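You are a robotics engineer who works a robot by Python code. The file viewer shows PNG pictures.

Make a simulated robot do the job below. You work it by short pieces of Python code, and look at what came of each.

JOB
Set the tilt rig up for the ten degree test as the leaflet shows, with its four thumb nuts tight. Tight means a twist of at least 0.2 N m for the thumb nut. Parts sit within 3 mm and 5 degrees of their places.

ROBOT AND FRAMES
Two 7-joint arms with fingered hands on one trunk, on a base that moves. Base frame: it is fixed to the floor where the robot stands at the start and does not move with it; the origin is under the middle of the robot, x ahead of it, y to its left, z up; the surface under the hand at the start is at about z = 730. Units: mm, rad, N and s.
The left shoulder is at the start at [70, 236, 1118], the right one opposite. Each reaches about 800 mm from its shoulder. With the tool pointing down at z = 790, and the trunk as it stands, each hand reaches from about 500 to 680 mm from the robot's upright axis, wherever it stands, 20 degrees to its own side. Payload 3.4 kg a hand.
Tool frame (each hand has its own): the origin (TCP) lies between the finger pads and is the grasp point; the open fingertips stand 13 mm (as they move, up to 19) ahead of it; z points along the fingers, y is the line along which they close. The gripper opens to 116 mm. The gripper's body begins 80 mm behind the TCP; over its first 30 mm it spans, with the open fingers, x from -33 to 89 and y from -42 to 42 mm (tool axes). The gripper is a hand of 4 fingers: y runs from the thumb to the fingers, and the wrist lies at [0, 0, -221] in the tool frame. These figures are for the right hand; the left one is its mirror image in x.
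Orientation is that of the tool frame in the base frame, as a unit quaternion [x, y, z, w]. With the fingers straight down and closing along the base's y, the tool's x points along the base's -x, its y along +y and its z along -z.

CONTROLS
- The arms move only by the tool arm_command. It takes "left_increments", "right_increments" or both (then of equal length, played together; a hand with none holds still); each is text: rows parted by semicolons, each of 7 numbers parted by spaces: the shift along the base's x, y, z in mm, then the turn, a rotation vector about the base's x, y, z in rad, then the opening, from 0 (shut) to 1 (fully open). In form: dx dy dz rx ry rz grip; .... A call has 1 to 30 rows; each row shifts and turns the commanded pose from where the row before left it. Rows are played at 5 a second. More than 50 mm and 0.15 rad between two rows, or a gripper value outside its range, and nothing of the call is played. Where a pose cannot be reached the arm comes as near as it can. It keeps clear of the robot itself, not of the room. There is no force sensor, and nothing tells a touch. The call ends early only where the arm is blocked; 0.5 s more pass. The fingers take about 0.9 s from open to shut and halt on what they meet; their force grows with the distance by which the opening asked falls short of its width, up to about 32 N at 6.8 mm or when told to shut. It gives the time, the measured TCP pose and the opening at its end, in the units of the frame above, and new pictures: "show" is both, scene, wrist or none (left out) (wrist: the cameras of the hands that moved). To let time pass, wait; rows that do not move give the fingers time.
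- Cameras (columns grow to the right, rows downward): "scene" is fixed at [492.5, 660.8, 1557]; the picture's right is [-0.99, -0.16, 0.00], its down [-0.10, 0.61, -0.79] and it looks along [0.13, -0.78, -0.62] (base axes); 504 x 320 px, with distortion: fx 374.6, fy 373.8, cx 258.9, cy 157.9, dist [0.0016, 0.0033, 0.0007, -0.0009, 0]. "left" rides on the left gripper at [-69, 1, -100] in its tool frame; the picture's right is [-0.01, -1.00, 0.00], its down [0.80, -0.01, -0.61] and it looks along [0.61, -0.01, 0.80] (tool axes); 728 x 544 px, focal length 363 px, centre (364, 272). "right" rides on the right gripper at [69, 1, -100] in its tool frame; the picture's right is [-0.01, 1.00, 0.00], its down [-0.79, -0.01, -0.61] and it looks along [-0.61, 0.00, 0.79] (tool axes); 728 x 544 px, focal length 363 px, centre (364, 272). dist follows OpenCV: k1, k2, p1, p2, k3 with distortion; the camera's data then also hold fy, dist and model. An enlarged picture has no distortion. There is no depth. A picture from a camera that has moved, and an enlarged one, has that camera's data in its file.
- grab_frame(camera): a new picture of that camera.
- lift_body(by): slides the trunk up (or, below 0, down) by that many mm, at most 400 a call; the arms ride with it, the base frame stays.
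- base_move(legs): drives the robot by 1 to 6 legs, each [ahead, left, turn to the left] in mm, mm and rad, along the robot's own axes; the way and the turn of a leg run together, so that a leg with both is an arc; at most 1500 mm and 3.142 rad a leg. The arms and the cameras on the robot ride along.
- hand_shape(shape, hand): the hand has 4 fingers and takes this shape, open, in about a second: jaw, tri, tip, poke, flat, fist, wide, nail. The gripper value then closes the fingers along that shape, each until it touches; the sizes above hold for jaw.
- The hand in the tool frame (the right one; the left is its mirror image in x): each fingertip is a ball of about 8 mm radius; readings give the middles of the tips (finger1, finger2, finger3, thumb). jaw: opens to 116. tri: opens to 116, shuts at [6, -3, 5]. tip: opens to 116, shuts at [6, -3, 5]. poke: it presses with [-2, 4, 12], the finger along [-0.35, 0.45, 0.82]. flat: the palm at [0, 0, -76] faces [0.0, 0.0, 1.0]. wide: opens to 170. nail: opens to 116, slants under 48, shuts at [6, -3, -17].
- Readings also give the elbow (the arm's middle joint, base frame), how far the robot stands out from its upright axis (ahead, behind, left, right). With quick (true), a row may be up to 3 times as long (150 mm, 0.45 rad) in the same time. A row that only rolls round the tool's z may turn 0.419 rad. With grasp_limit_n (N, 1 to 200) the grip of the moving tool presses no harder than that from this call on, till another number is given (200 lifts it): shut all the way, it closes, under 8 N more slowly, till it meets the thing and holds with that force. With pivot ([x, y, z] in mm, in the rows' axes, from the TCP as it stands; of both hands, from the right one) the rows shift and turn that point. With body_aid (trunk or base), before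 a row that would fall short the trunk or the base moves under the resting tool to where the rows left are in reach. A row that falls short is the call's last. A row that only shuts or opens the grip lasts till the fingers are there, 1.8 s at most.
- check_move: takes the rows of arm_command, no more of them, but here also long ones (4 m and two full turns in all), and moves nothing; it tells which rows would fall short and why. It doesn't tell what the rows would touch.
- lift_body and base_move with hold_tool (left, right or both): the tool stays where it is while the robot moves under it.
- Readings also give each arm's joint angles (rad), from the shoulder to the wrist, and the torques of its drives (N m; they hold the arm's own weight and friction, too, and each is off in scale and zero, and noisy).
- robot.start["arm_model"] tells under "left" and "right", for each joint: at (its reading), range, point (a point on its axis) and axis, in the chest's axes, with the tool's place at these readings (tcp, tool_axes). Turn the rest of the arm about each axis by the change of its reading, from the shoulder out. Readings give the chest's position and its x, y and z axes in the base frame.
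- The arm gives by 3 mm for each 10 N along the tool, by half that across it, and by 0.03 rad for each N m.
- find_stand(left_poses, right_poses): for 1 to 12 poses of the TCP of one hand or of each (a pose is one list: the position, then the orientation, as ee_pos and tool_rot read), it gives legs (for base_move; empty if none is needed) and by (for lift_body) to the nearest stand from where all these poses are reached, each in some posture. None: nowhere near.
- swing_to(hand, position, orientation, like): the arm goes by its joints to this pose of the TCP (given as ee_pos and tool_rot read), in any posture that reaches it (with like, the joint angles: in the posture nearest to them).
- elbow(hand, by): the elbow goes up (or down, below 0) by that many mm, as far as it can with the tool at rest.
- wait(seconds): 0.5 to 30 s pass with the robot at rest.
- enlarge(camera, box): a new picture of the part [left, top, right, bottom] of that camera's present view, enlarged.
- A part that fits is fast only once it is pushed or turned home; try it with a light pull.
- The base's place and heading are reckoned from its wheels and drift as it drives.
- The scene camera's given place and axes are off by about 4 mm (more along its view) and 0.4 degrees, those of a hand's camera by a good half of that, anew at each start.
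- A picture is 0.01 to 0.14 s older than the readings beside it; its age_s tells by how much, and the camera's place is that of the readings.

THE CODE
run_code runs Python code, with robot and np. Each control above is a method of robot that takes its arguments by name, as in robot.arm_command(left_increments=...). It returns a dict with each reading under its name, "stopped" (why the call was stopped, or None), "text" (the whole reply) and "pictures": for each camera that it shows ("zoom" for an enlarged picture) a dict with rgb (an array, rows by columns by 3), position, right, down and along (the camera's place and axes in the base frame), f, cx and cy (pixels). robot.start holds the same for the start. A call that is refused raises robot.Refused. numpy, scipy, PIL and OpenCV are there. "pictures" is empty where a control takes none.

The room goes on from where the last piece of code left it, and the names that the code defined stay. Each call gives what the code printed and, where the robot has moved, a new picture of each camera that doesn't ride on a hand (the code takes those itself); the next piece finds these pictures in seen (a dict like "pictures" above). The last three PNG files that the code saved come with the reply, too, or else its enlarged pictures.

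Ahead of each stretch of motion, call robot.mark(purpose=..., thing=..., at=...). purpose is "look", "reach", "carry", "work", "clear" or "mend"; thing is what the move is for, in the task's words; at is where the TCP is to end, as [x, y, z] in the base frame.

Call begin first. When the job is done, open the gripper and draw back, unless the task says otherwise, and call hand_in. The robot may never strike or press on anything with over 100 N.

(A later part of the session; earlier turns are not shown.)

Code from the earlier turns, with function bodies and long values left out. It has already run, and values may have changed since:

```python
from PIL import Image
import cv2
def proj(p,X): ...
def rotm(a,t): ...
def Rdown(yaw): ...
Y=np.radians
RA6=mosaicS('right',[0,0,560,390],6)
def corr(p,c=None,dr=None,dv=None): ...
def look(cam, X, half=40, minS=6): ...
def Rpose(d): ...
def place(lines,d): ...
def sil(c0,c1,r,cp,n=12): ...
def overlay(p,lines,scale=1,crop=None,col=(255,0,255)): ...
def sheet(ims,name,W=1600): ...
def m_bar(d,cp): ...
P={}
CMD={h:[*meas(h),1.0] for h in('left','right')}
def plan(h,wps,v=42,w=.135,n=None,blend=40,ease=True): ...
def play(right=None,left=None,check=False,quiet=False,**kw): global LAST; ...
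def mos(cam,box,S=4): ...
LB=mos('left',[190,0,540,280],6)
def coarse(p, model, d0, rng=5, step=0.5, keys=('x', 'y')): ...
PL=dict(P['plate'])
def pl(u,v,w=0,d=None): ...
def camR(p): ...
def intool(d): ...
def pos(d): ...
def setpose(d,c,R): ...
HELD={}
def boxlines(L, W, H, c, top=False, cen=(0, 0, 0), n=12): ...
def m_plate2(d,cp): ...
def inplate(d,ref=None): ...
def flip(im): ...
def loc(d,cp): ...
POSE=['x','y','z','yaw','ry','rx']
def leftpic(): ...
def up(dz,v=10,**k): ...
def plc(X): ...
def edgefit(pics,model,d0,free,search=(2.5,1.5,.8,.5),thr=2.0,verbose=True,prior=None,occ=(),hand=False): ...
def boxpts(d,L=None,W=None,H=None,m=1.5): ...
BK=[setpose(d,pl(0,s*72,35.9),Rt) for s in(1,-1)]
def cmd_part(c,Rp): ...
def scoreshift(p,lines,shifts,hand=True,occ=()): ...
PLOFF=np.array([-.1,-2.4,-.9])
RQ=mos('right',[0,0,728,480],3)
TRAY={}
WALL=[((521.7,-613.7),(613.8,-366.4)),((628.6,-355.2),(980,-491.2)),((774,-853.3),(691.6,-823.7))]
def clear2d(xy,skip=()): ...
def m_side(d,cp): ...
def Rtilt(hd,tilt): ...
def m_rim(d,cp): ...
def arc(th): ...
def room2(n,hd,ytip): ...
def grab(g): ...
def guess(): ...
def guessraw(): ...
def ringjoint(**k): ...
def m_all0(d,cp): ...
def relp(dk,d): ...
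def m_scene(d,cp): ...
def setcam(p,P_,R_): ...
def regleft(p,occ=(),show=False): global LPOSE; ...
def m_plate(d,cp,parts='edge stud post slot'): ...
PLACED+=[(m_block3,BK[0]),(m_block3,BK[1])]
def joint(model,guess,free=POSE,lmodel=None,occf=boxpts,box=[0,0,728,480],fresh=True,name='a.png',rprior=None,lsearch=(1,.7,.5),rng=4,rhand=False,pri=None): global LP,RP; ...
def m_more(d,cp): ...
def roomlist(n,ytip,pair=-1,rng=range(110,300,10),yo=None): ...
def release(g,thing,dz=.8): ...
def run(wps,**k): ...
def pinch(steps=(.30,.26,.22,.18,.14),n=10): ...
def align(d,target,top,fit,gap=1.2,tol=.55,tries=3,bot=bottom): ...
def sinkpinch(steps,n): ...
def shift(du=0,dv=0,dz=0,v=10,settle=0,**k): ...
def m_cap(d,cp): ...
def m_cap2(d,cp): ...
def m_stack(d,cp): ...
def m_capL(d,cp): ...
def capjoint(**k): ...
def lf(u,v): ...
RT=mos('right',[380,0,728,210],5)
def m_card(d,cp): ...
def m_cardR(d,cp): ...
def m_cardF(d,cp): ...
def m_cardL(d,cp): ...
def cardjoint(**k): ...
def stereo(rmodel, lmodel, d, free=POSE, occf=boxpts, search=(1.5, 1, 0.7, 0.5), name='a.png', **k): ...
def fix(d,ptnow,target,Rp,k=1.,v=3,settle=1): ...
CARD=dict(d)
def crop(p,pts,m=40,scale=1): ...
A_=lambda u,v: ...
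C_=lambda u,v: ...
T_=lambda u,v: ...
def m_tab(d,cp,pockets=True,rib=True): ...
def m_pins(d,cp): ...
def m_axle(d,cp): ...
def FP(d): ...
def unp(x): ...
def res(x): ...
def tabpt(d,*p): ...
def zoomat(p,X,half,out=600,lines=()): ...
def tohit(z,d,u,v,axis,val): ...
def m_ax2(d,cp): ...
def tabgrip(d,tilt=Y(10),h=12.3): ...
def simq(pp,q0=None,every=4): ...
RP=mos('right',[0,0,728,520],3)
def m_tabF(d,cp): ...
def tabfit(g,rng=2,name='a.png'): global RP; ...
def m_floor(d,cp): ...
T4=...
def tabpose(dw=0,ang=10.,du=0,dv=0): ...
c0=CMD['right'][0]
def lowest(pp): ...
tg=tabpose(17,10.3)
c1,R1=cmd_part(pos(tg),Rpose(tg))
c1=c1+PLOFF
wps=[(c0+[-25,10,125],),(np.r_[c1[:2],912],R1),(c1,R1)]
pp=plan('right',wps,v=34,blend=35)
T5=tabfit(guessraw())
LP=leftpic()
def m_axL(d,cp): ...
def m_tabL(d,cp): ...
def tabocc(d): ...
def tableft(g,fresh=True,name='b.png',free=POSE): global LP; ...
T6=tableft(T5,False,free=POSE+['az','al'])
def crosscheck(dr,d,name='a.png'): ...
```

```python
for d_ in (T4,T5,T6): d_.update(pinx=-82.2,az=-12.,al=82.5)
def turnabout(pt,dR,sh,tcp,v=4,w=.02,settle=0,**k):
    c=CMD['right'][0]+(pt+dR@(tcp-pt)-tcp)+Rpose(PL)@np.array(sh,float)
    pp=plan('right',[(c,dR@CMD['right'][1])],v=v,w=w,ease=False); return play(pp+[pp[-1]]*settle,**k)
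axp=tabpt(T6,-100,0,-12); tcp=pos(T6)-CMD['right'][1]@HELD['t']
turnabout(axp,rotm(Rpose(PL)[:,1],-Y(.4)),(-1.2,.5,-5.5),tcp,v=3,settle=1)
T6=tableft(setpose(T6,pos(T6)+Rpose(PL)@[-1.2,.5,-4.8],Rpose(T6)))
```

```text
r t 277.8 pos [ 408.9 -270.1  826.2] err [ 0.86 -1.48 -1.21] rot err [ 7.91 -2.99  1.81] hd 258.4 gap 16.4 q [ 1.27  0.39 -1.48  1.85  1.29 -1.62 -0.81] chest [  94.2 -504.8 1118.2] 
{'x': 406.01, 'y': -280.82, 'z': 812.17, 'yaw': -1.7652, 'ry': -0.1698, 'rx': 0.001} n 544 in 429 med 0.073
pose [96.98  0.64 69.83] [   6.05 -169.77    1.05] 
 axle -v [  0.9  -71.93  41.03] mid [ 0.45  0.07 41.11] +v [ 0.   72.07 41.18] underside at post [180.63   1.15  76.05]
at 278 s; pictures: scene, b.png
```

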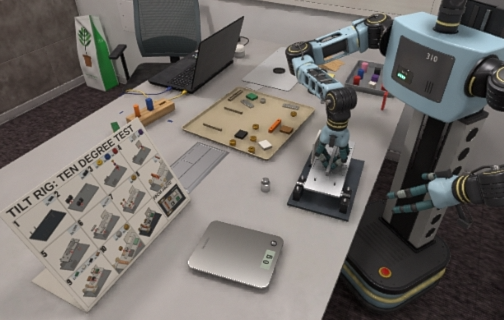

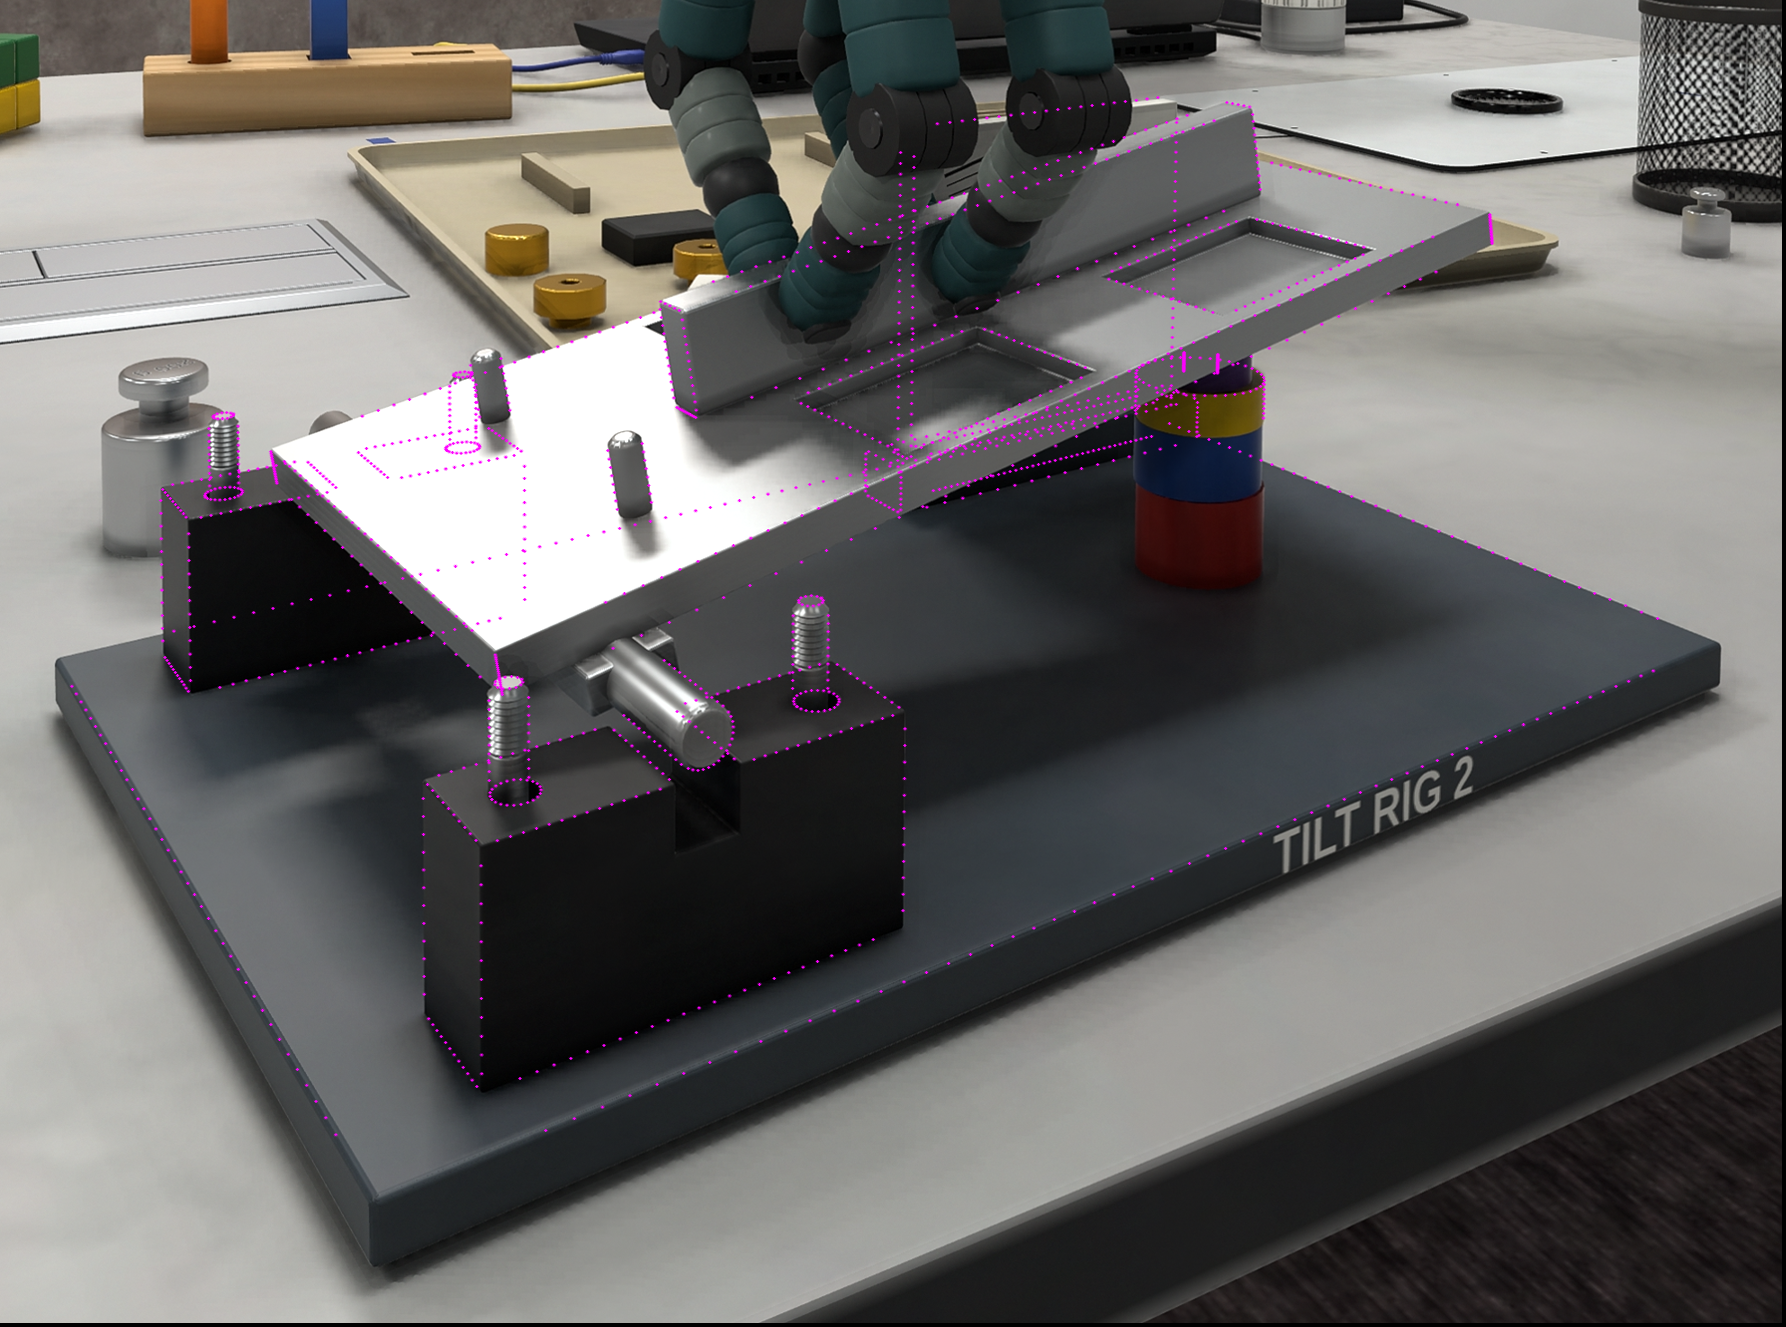

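```python
up(-7,v=2.5)
T6=tableft(setpose(T6,pos(T6)+[0,0,-7],Rpose(T6)))
```

```text
r t 278.8 pos [ 407.9 -270.6  819.3] err [-0.14 -1.98 -1.11] rot err [ 8.2  -0.19  0.24] hd 258.3 gap 16.4 q [ 1.26  0.39 -1.49  1.85  1.28 -1.61 -0.81] chest [  94.2 -504.8 1118.2] 
{'x': 405.21, 'y': -281.43, 'z': 804.92, 'yaw': -1.7685, 'ry': -0.1667, 'rx': -0.0001} n 546 in 403 med 0.087
pose [97.73 -0.02 62.59] [   2.78 -166.66   -0.06] 
 axle -v [  1.31 -72.29  34.17] mid [ 1.11 -0.29 34.16] +v [ 0.91 71.71 34.16] underside at post [181.4    0.21  68.55]
at 279 s; pictures: scene, b.png
```

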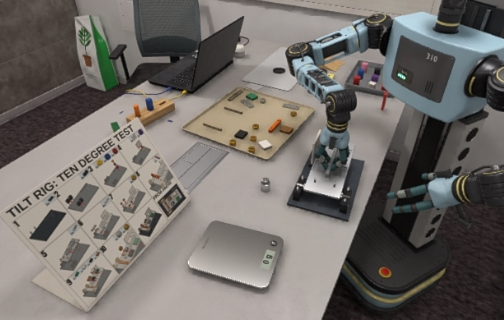

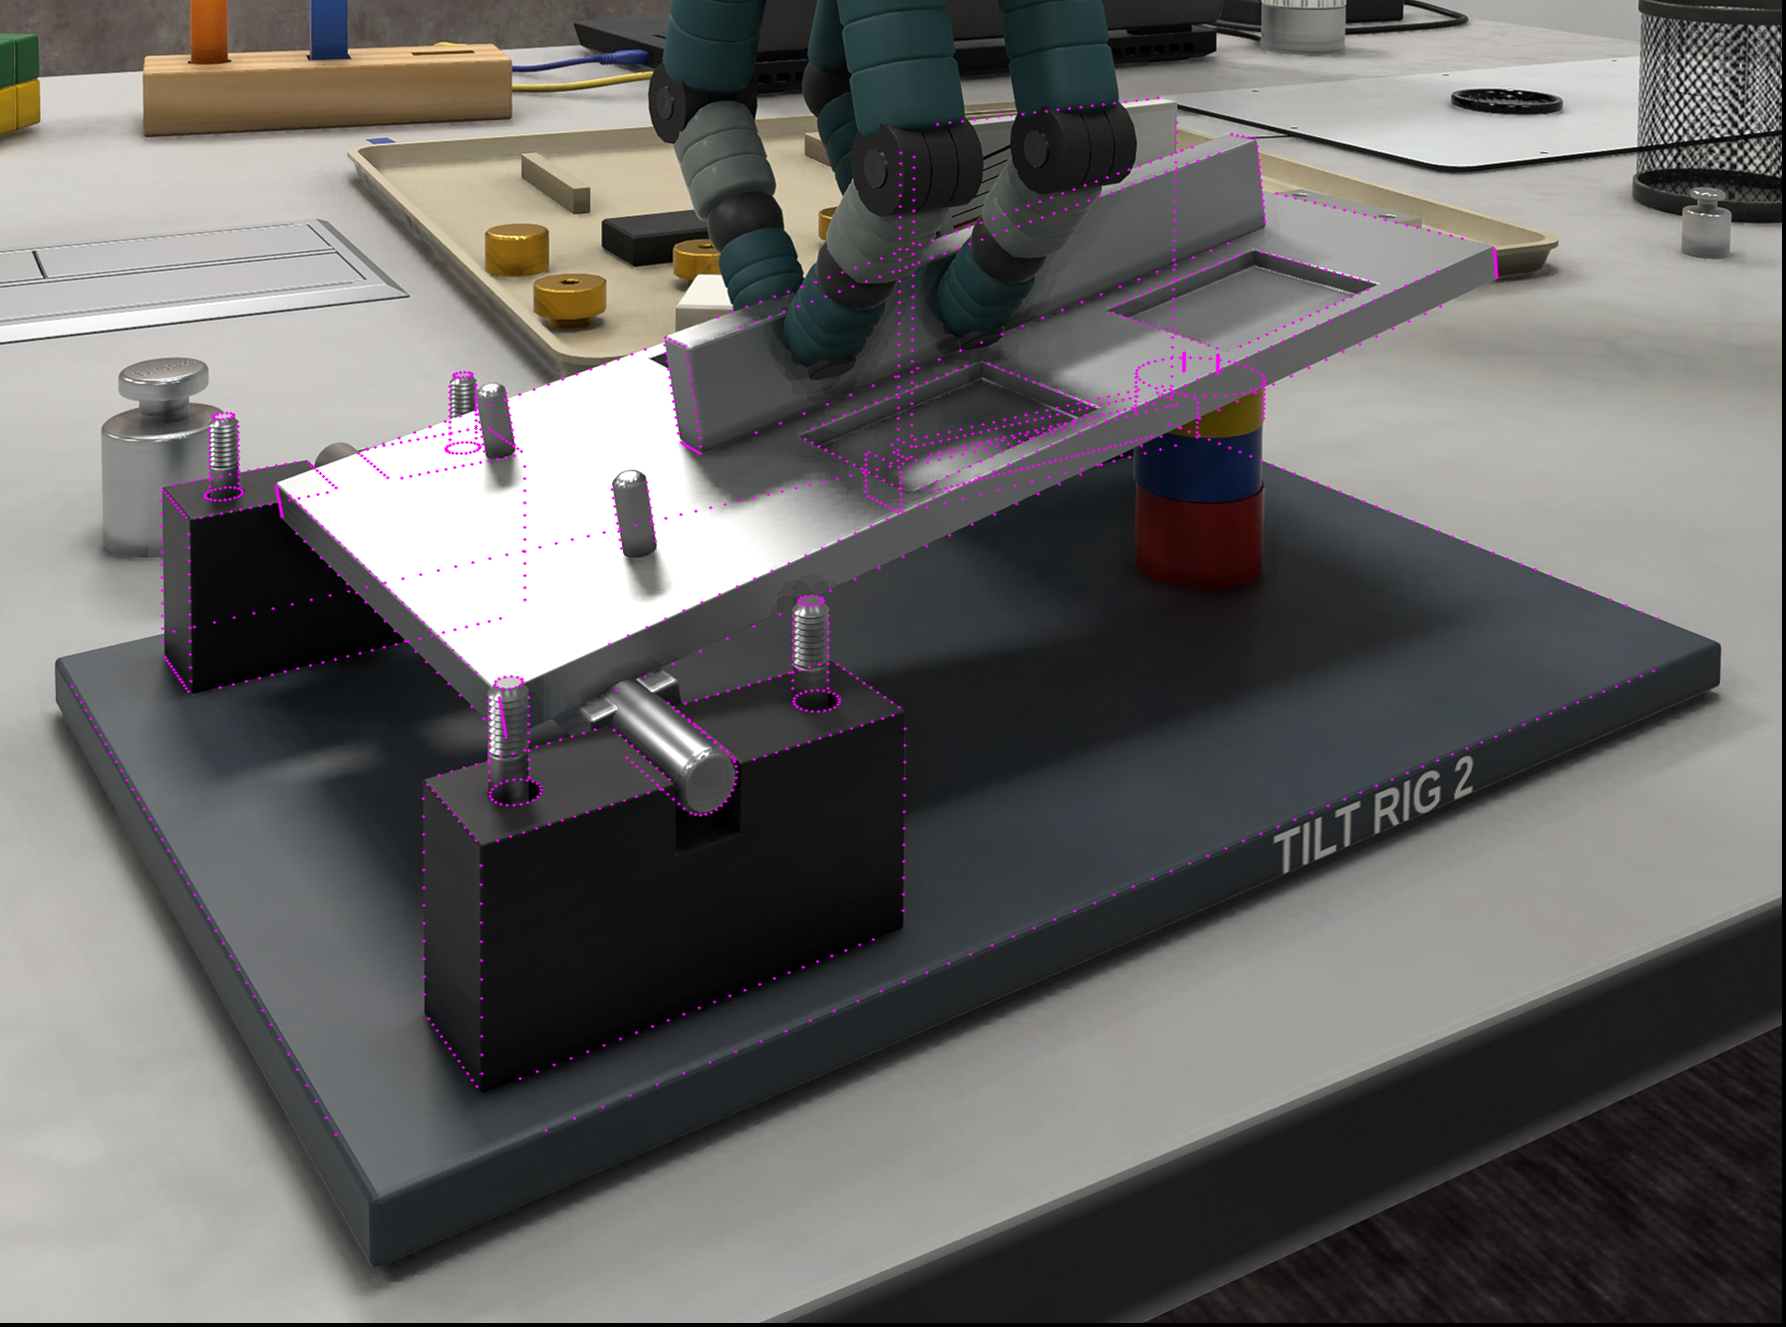

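```python
shift(-.7,.2,-5,v=2.5,settle=1)
T6=tableft(setpose(T6,pos(T6)+[0,0,-4],Rpose(T6)))
```

```text
r t 280.0 pos [ 407.7 -270.   815.3] err [-0.68 -2.02 -0.11] rot err [ 3.84 -1.15  1.79] hd 258.4 gap 16.4 q [ 1.25  0.39 -1.5   1.83  1.27 -1.6  -0.82] chest [  93.9 -505.2 1118.3] 
{'x': 406.26, 'y': -280.19, 'z': 801.35, 'yaw': -1.7638, 'ry': -0.1718, 'rx': 0.0006} n 543 in 424 med 0.076
pose [96.31  0.76 59.02] [   7.47 -171.85    0.56] 
 axle -v [  0.38 -71.95  30.06] mid [-0.16  0.05 30.1 ] +v [-0.71 72.05 30.13] underside at post [179.95   1.39  65.42]
at 280 s; pictures: scene, b.png
```

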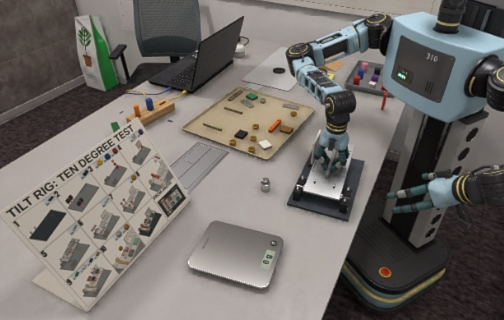

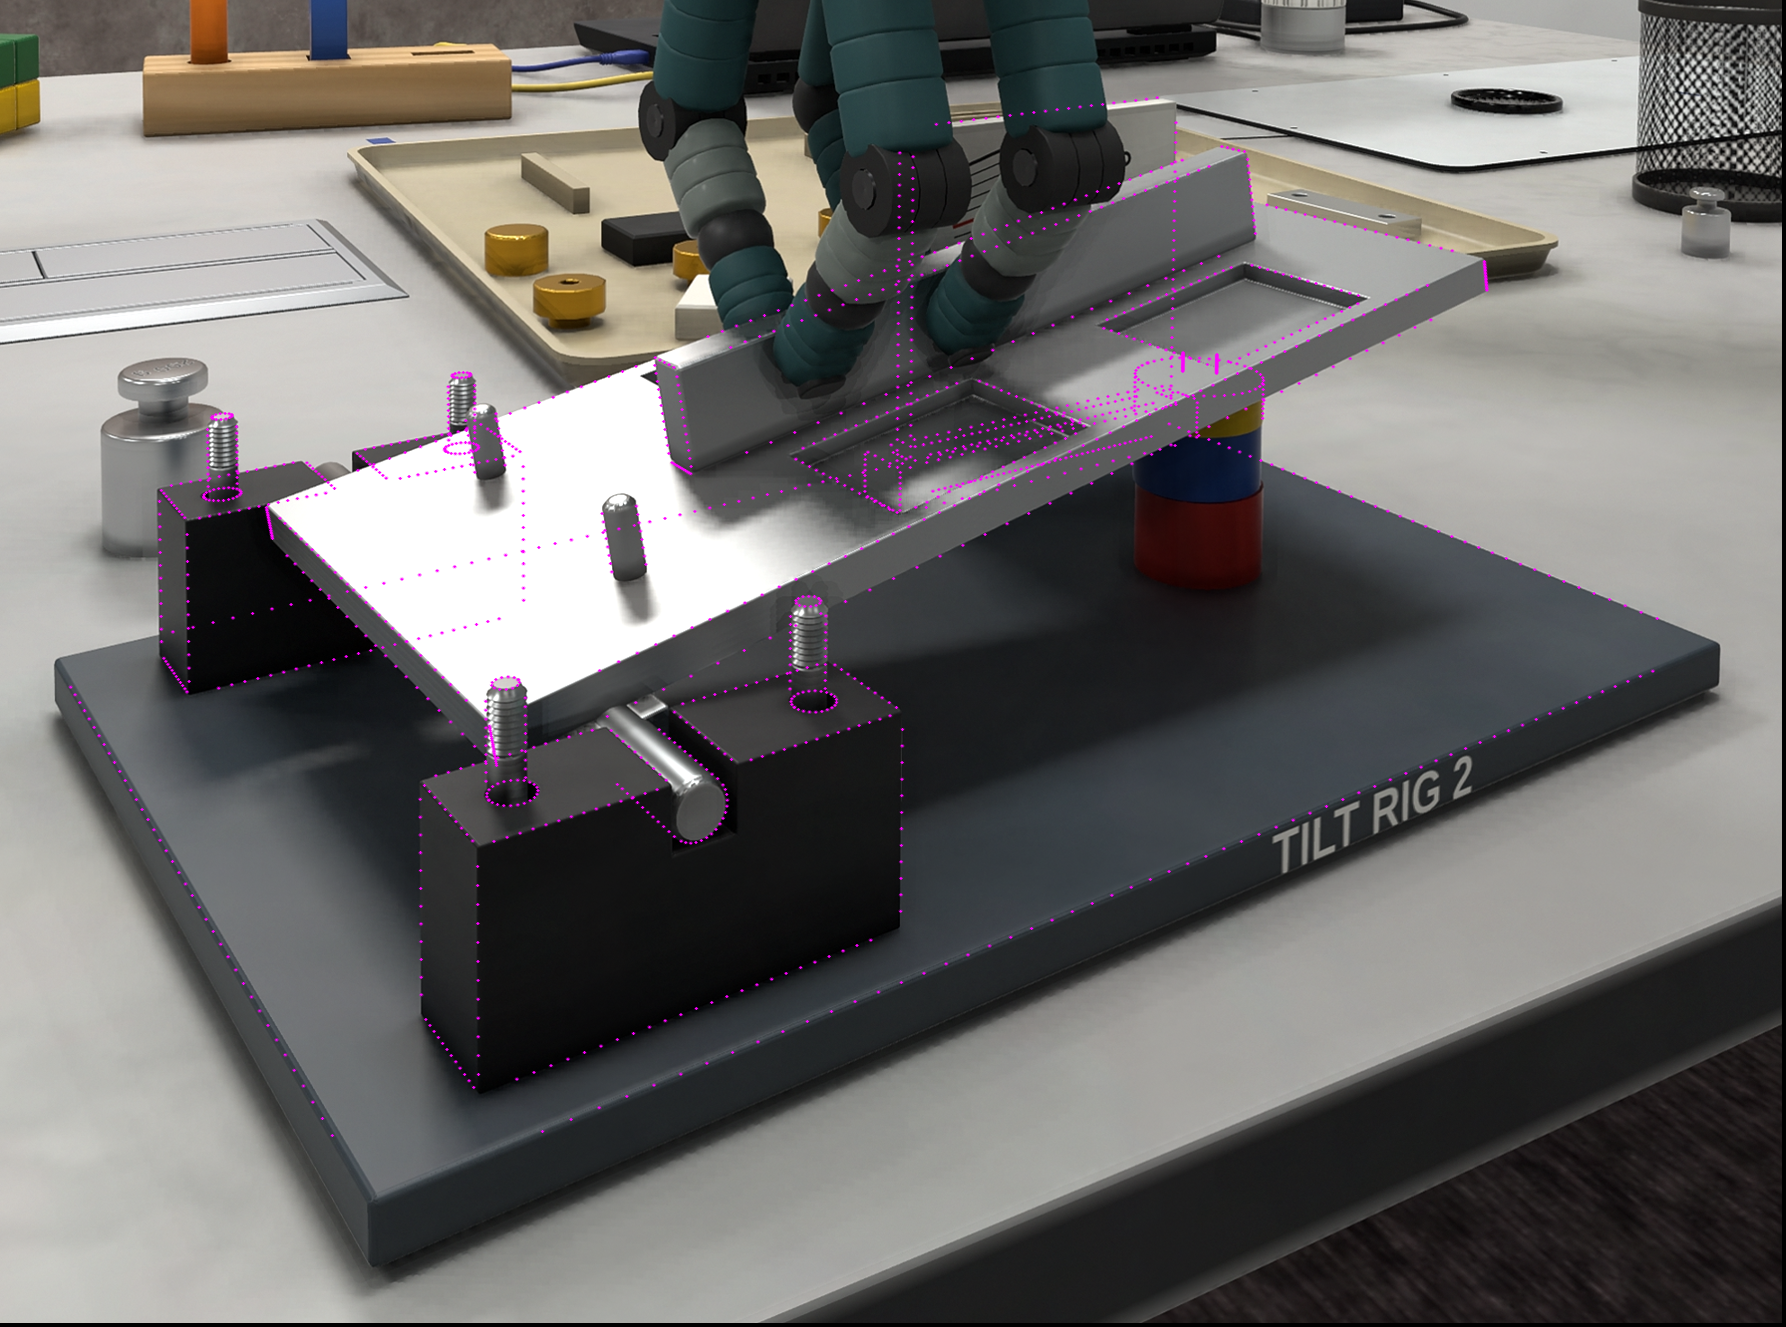

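```python
robot.mark(purpose='clear',thing='tilt table',at=list(map(float,CMD['right'][0]+[0,0,60])))
c0=CMD['right'][0]; play([[c0,CMD['right'][1],.06],[c0+[0,0,.5],CMD['right'][1],.13],[c0+[0,0,1.5],CMD['right'][1],.25]])
TAB=tableft(T6); TRAY.pop('table')
def m_strap(d,cp): return m_bar(d,cp)+place(boxlines(d['L'],d['W'],d['H'],loc(d,cp)),d)
ims=[]
for n in('s1','s2'):
    for p in (RA6,RQ,RT,LB):
        g=dict(P[n],H=7,z=739.7,L=72,W=22,hr=3.7); q=corr(p); uv=proj(q,pos(g))
        if not(0<uv[0]<q['rgb'].shape[1] and 0<uv[1]<q['rgb'].shape[0]): continue
        e=edgefit([p],m_strap,coarse(p,m_strap,g,4),['x','y','yaw','H','W','L'],search=(2,1.2,.8,.5),thr=1,hand=True)
        ims.append(zoomat(p,pos(e),45,500,m_strap(e,q['position']))['rgb'])
sheet(ims,'a.png',2040)
```

```text
r t 281.4 pos [ 408.9 -270.2  815.7] err [ 0.52 -2.22 -1.21] rot err [ 3.84 -1.15  1.79] hd 258.4 gap 28.6 q [ 1.25  0.39 -1.5   1.83  1.27 -1.6  -0.83] chest [  93.8 -505.3 1118.3] 
{'x': 406.34, 'y': -280.22, 'z': 801.07, 'yaw': -1.7628, 'ry': -0.1686, 'rx': 0.0006} n 540 in 417 med 0.078
pose [96.32  0.85 58.74] [   8.51 -168.64    0.62] 
 axle -v [  0.38 -71.96  30.08] mid [-0.24  0.03 30.12] +v [-0.86 72.03 30.17] underside at post [179.98   1.56  64.86]
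{'x': 770.85, 'y': -737.58, 'yaw': 2.4221, 'H': 7.66, 'W': 21.19, 'L': 71.31} n 182 in 164 med 0.078
{'x': 768.34, 'y': -734.02, 'yaw': 2.4227, 'H': 7.0, 'W': 22.0, 'L': 72.0} n 0 in 0 med nan
{'x': 770.25, 'y': -737.78, 'yaw': 2.422, 'H': 8.19, 'W': 22.31, 'L': 73.2} n 139 in 82 med 0.142
{'x': 582.08, 'y': -747.97, 'yaw': 2.9334, 'H': 8.96, 'W': 21.84, 'L': 71.83} n 130 in 117 med 0.051
{'x': 580.87, 'y': -748.05, 'yaw': 2.9381, 'H': 7.87, 'W': 22.35, 'L': 70.95} n 182 in 119 med 0.134
at 281 s; pictures: scene, b.png
```

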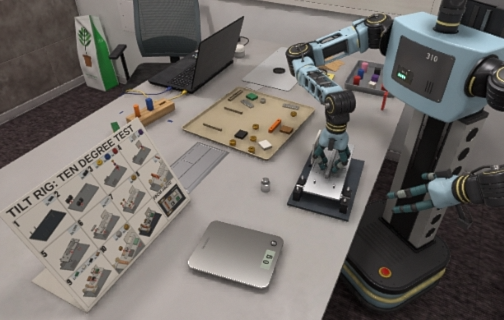

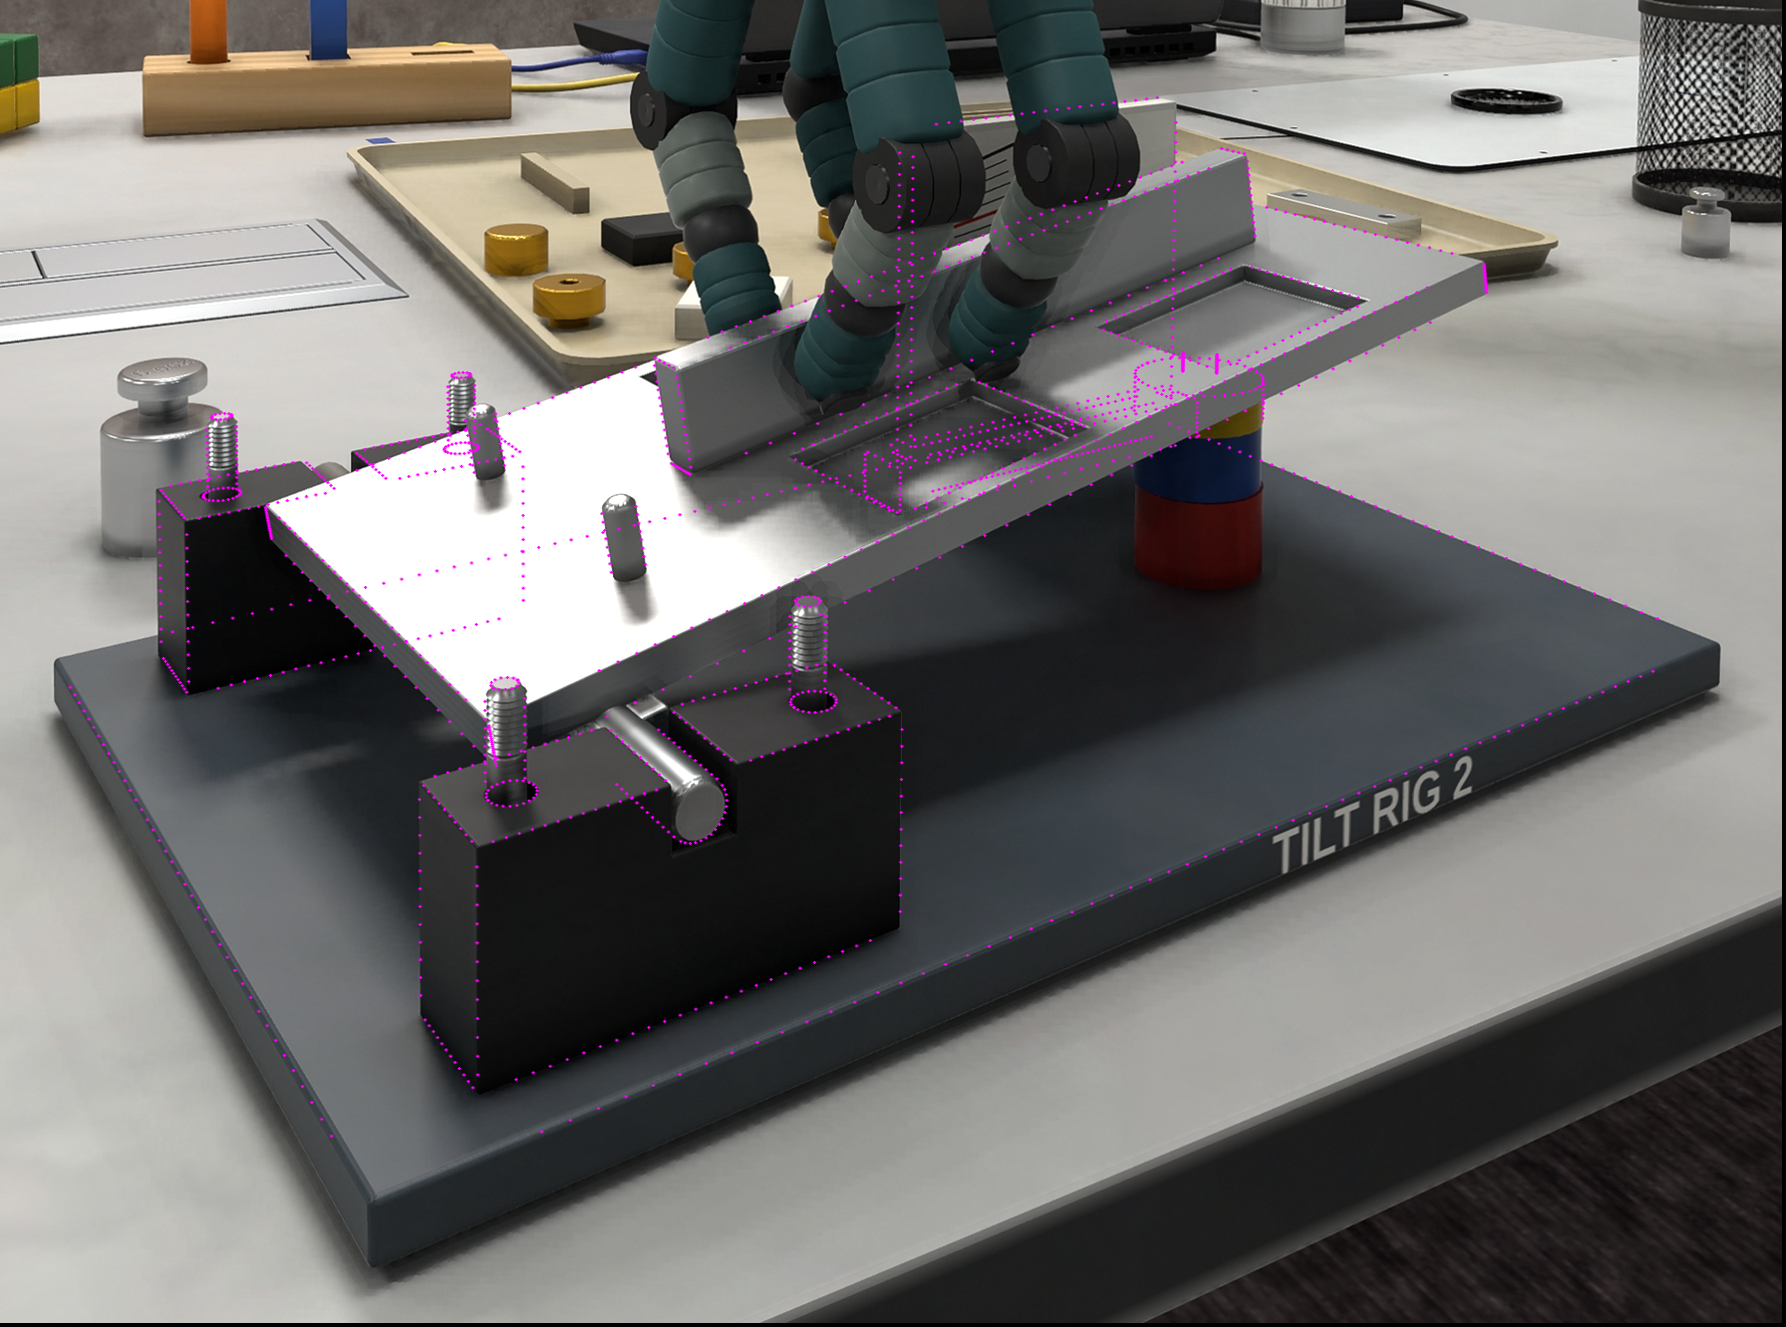

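```python
OCC=[]
def addocc(d,cen,size): OCC.append((tabpt(d,*cen),Rpose(d),np.array(size,float)/2-.6))
addocc(TAB,(0,0,-3.5),(240,110,7)); OCC[-1]=(tabpt(TAB,0,0,-5.5),Rpose(TAB),np.array([119.4,54.4,2.0]))
addocc(TAB,(22.5,0,11),(155,9,22)); addocc(CARD,(0,0,-48),(89.5,6,96))
for b_ in BK: addocc(b_,(0,0,-18),(72,22,36))
def hidden(X,cp):
    h=np.zeros(len(X),bool)
    for c,R,s in OCC:
        a=(X-c)@R; dv=(cp-c)@R-a; dv=np.where(abs(dv)<1e-9,1e-9,dv); t1=(-s-a)/dv; t2=(s-a)/dv
        lo=np.minimum(t1,t2).max(1); hi=np.maximum(t1,t2).min(1); h|=(lo<hi)&(hi>0)&(lo<1)
    return h
def m_scene0(d,cp):
    L=m_plate2(d,cp)+m_more(d,cp); rf=d.get('ref',d)
    for m,dk in PLACED: L+=m(dict(relp(dk,d),ref=relp(dk,rf)),cp)
    return L
_VC={}
def m_scene(d,cp):
    rf=d.get('ref',d); key=(tuple(np.round(cp,6)),tuple(round(rf[k],9) for k in POSE),len(PLACED),len(OCC)); L=m_scene0(d,cp)
    if key not in _VC:
        if len(_VC)>50: _VC.clear()
        L0=L if rf is d else m_scene0(rf,cp); _VC[key]=[~hidden(l,cp) for l in L0]
    return [l[m] for l,m in zip(L,_VC[key]) if m.sum()>2]
PLACED.append((m_tabL,TAB)); PLACED[:]=[x for x in PLACED if x[0] is not m_stack]
regleft(LP,show=True); sheet([flip(overlay(LP,m_scene(PL,corr(LP)['position']),.7))],'b.png')
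for n in('s1','s2'): P[n].update(H=8,z=740.7,L=71.8,W=21.8,hr=3.7,hs=26)
P['s1'].update(x=770.6,y=-737.6); P['s2'].update(x=581.3,y=-748)
for n in('s1','s2'):
    for hd in (P[n]['yaw'],P[n]['yaw']+np.pi):
        R=Rdown(hd); c=pos(P[n])-R@[10,0,0]
        print(n,round(np.degrees(hd)),[ (round(min(clear2d(c+R@[sx*19,sy*yy,0],(n,)) for sx in(1,-1))[0]-8),min(clear2d(c+R@[sx*19,sy*yy,0],(n,)) for sx in(1,-1))[1]) for sy in(1,-1) for yy in(25,40,50)])
sheet(ims,'c.png',2040)
```

```text
{'x': 424.66, 'y': -185.64, 'z': 742.36, 'yaw': -1.771, 'ry': 0.0001, 'rx': 0.0001} n 1120 in 835 med 0.090
left cam [127.26  15.71 925.85]
s1 139 [(51, 'green'), (66, 'green'), (76, 'green'), (1, 'green'), (-14, 'green'), (-24, 'green')]
s1 319 [(3, 'green'), (-6, 'green'), (-5, 'steel'), (53, 'green'), (68, 'green'), (78, 'green')]
s2 168 [(24, 'n4'), (12, 'n4'), (6, 'n4'), (-4, 'wall'), (-10, 'wall'), (0, 'wall')]
s2 348 [(-7, 'wall'), (-8, 'wall'), (2, 'wall'), (18, 'n4'), (3, 'n4'), (-7, 'n4')]
at 281 s; pictures: b.png
```

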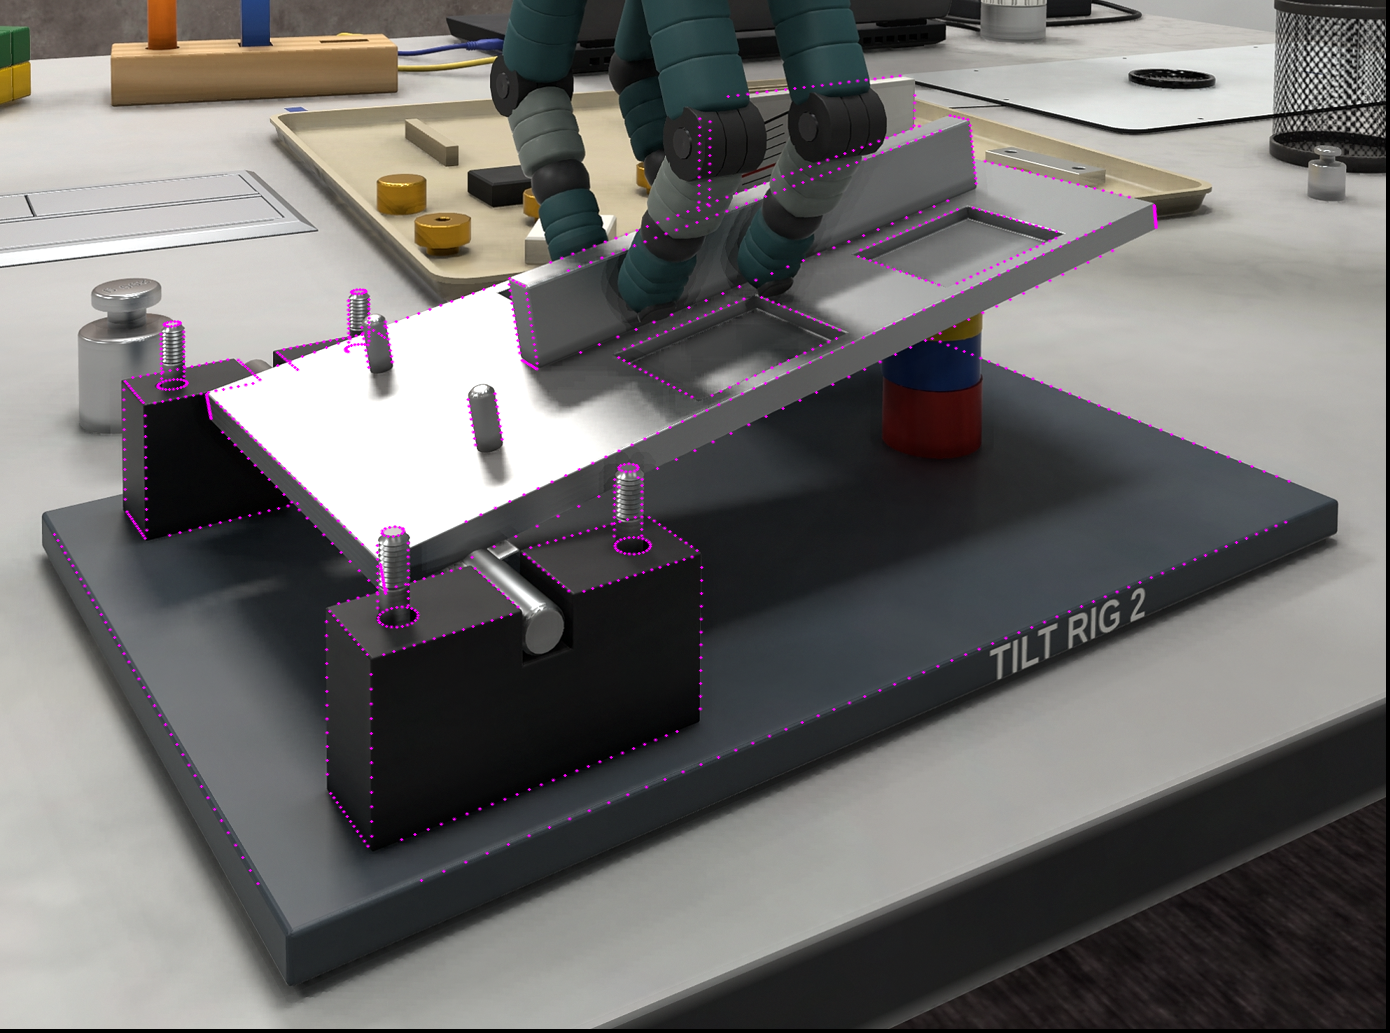

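```python
def topview(p,z,x0,x1,y0,y1,s=3):
    q=corr(p); xs=np.arange(x0,x1,1/s); ys=np.arange(y1,y0,-1/s); X=np.stack(np.broadcast_arrays(xs[None],ys[:,None],z),-1); uv=proj(q,X).astype('f4')
    im=cv2.remap(np.asarray(p['rgb']).astype('uint8'),uv[...,0],uv[...,1],cv2.INTER_LINEAR)
    for x in range(int(np.ceil(x0/50))*50,x1,50): cv2.line(im,(int((x-x0)*s),0),(int((x-x0)*s),12),(255,0,0),1); cv2.putText(im,str(x),(int((x-x0)*s)-15,26),0,.5,(255,0,0))
    for y in range(int(np.ceil(y0/50))*50,y1,50): cv2.line(im,(0,int((y1-y)*s)),(12,int((y1-y)*s)),(255,0,0),1); cv2.putText(im,str(y),(14,int((y1-y)*s)+5),0,.5,(255,0,0))
    return im
im=topview(RA6,740.7,500,880,-860,-620,4)
for a,b_ in WALL: cv2.line(im,(int((a[0]-500)*4),int((-620-a[1])*4)),(int((b_[0]-500)*4),int((-620-b_[1])*4)),(255,0,255),1)
Image.fromarray(im).save('a.png'); sheet(ims,'c.png',1600); print(WALL)
```

```text
[((521.7, -613.7), (613.8, -366.4)), ((628.6, -355.2), (980, -491.2)), ((774, -853.3), (691.6, -823.7))]
at 281 s; pictures: a.png, c.png
```

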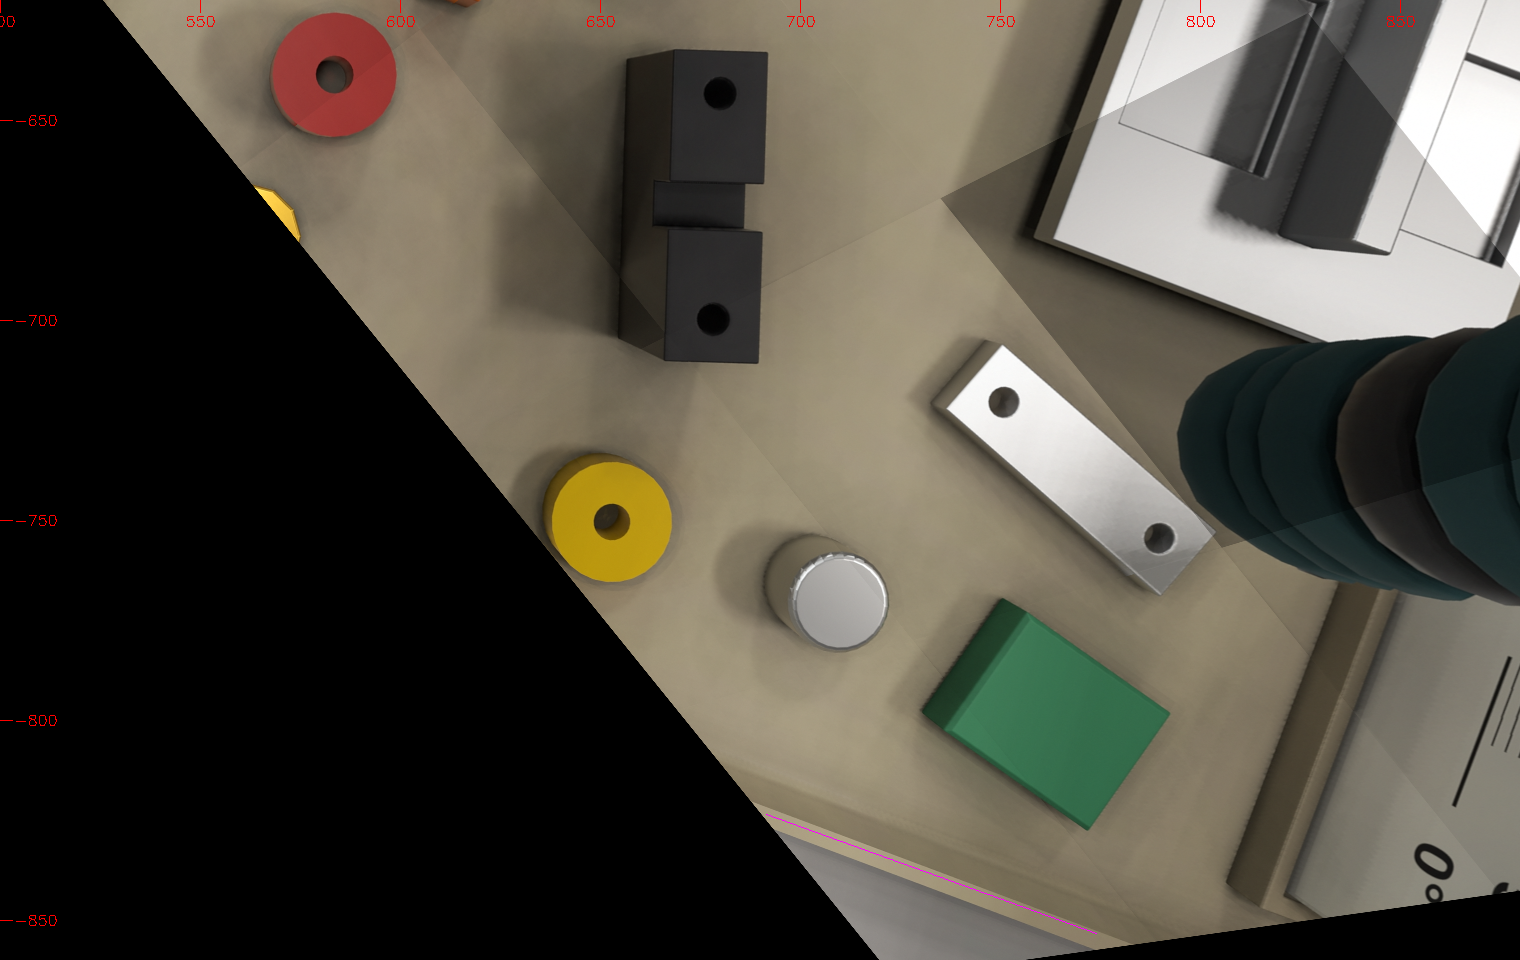

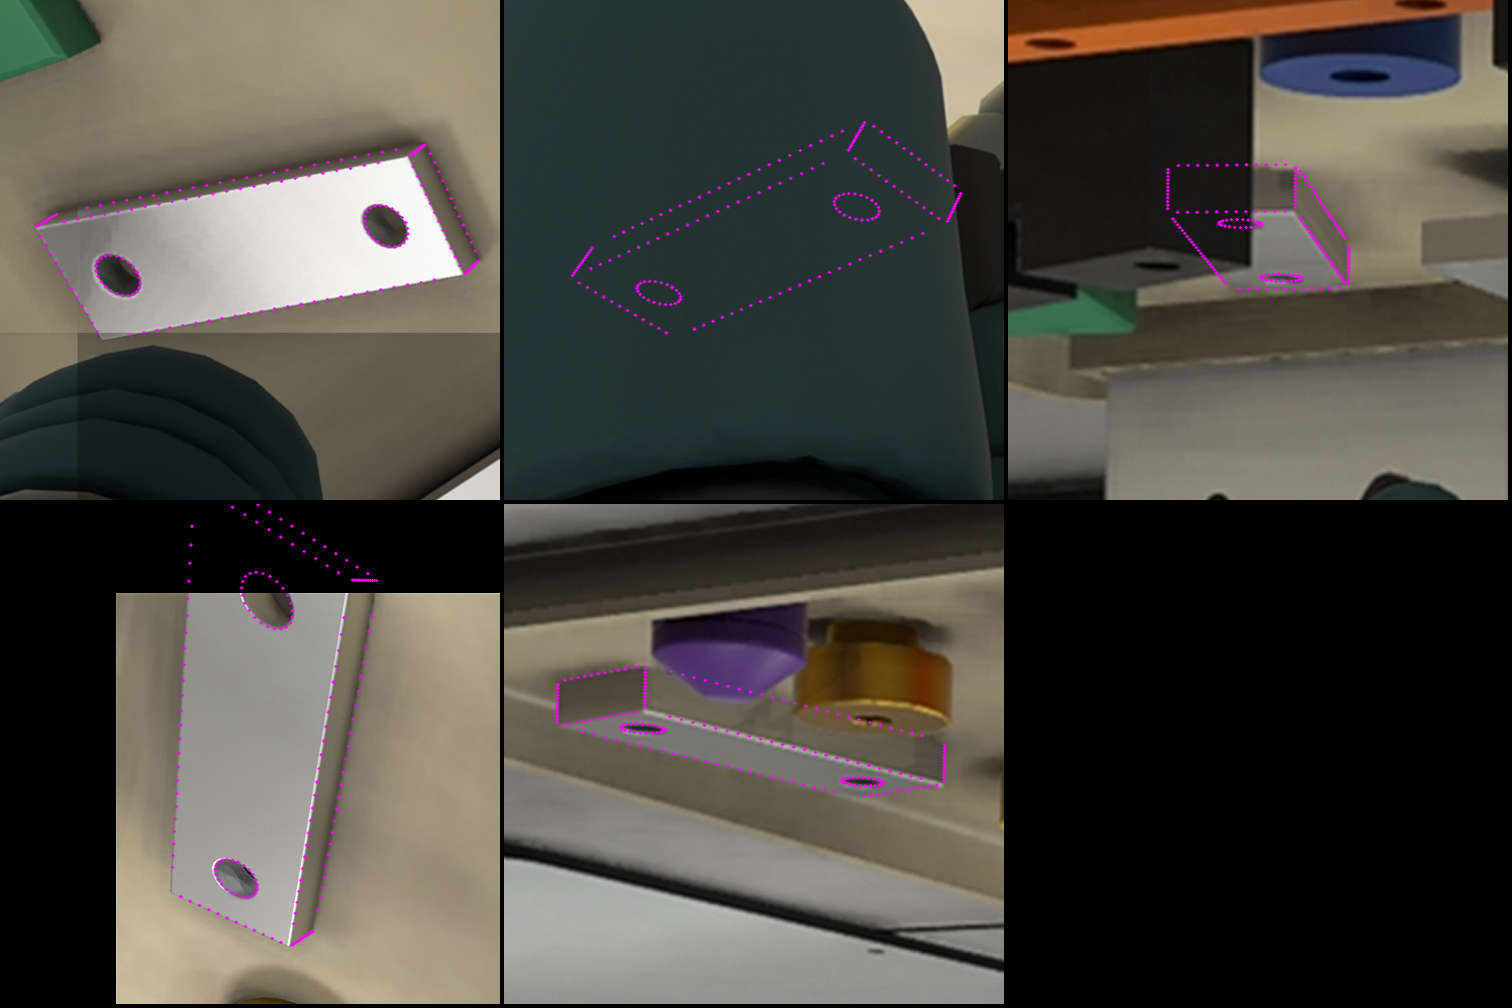

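```python
c0=CMD['right'][0]; s=P['s1']; Rs=Rdown(s['yaw']); hov=pos(s)-Rs@[10,0,0]+[0,0,28]
robot.mark(purpose='reach',thing='strap',at=list(map(float,hov-[0,0,44])))
w1=[(c0+[0,0,70],None,.4),(c0+[60,-75,95],Rdown(Y(240)),.6)]
w2=[(hov+[-40,50,50],Rdown(Y(150)),.32),(hov,Rs,.30)]
print(play(plan('right',w1+w2),check=True))
play(plan('right',w1,blend=30)); LAST=robot.hand_shape(shape='nail',hand='right'); CMD['right'][2]=1.
run(w2); print(LAST['right_fingertips'])
RP=mos('right',[0,0,728,520],3); S1=edgefit([RP],m_strap,coarse(RP,m_strap,s,6),['x','y','z','yaw'],search=(2,1.2,.8,.5),thr=1,hand=True); print(intool(S1))
sheet([overlay(RP,m_strap(S1,corr(RP)['position']),.7)],'a.png')
z=look('left',hov+[0,0,25],60); Image.fromarray(flip(z['rgb'])).resize((1456,1088),Image.BICUBIC).save('b.png')
```

```text
19 rows: every row is in reach
right 
True
r t 283.2 pos [ 468.8 -344.   911.1] err [ 0.42 -1.02 -0.81] rot err [-0.73 -2.73  0.03] hd 240.0 gap 69.7 q [ 1.35  0.72 -1.3   2.07  1.48 -1.76 -0.61] chest [  93.5 -504.8 1119.3] 
16 rows: every row is in reach
right 
r t 288.6 pos [ 780.  -745.3  767.2] err [ 1.87 -1.11 -1.5 ] rot err [-1.41 -3.74 -0.5 ] hd 138.8 gap 34.3 q [ 0.92  1.49 -1.29  1.2   1.66 -1.2  -0.47] chest [  94.2 -505.7 1119.4] 
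[[18.5, 24.7, -17.5], [-19.0, 25.0, -17.5], [-19.0, -25.5, -16.6], [18.6, -25.3, -16.9]]
{'x': 772.53, 'y': -736.47, 'z': 739.95, 'yaw': 2.4221} n 156 in 117 med 0.058
[12.14  1.37 27.89]
at 289 s; pictures: scene, a.png, b.png
```

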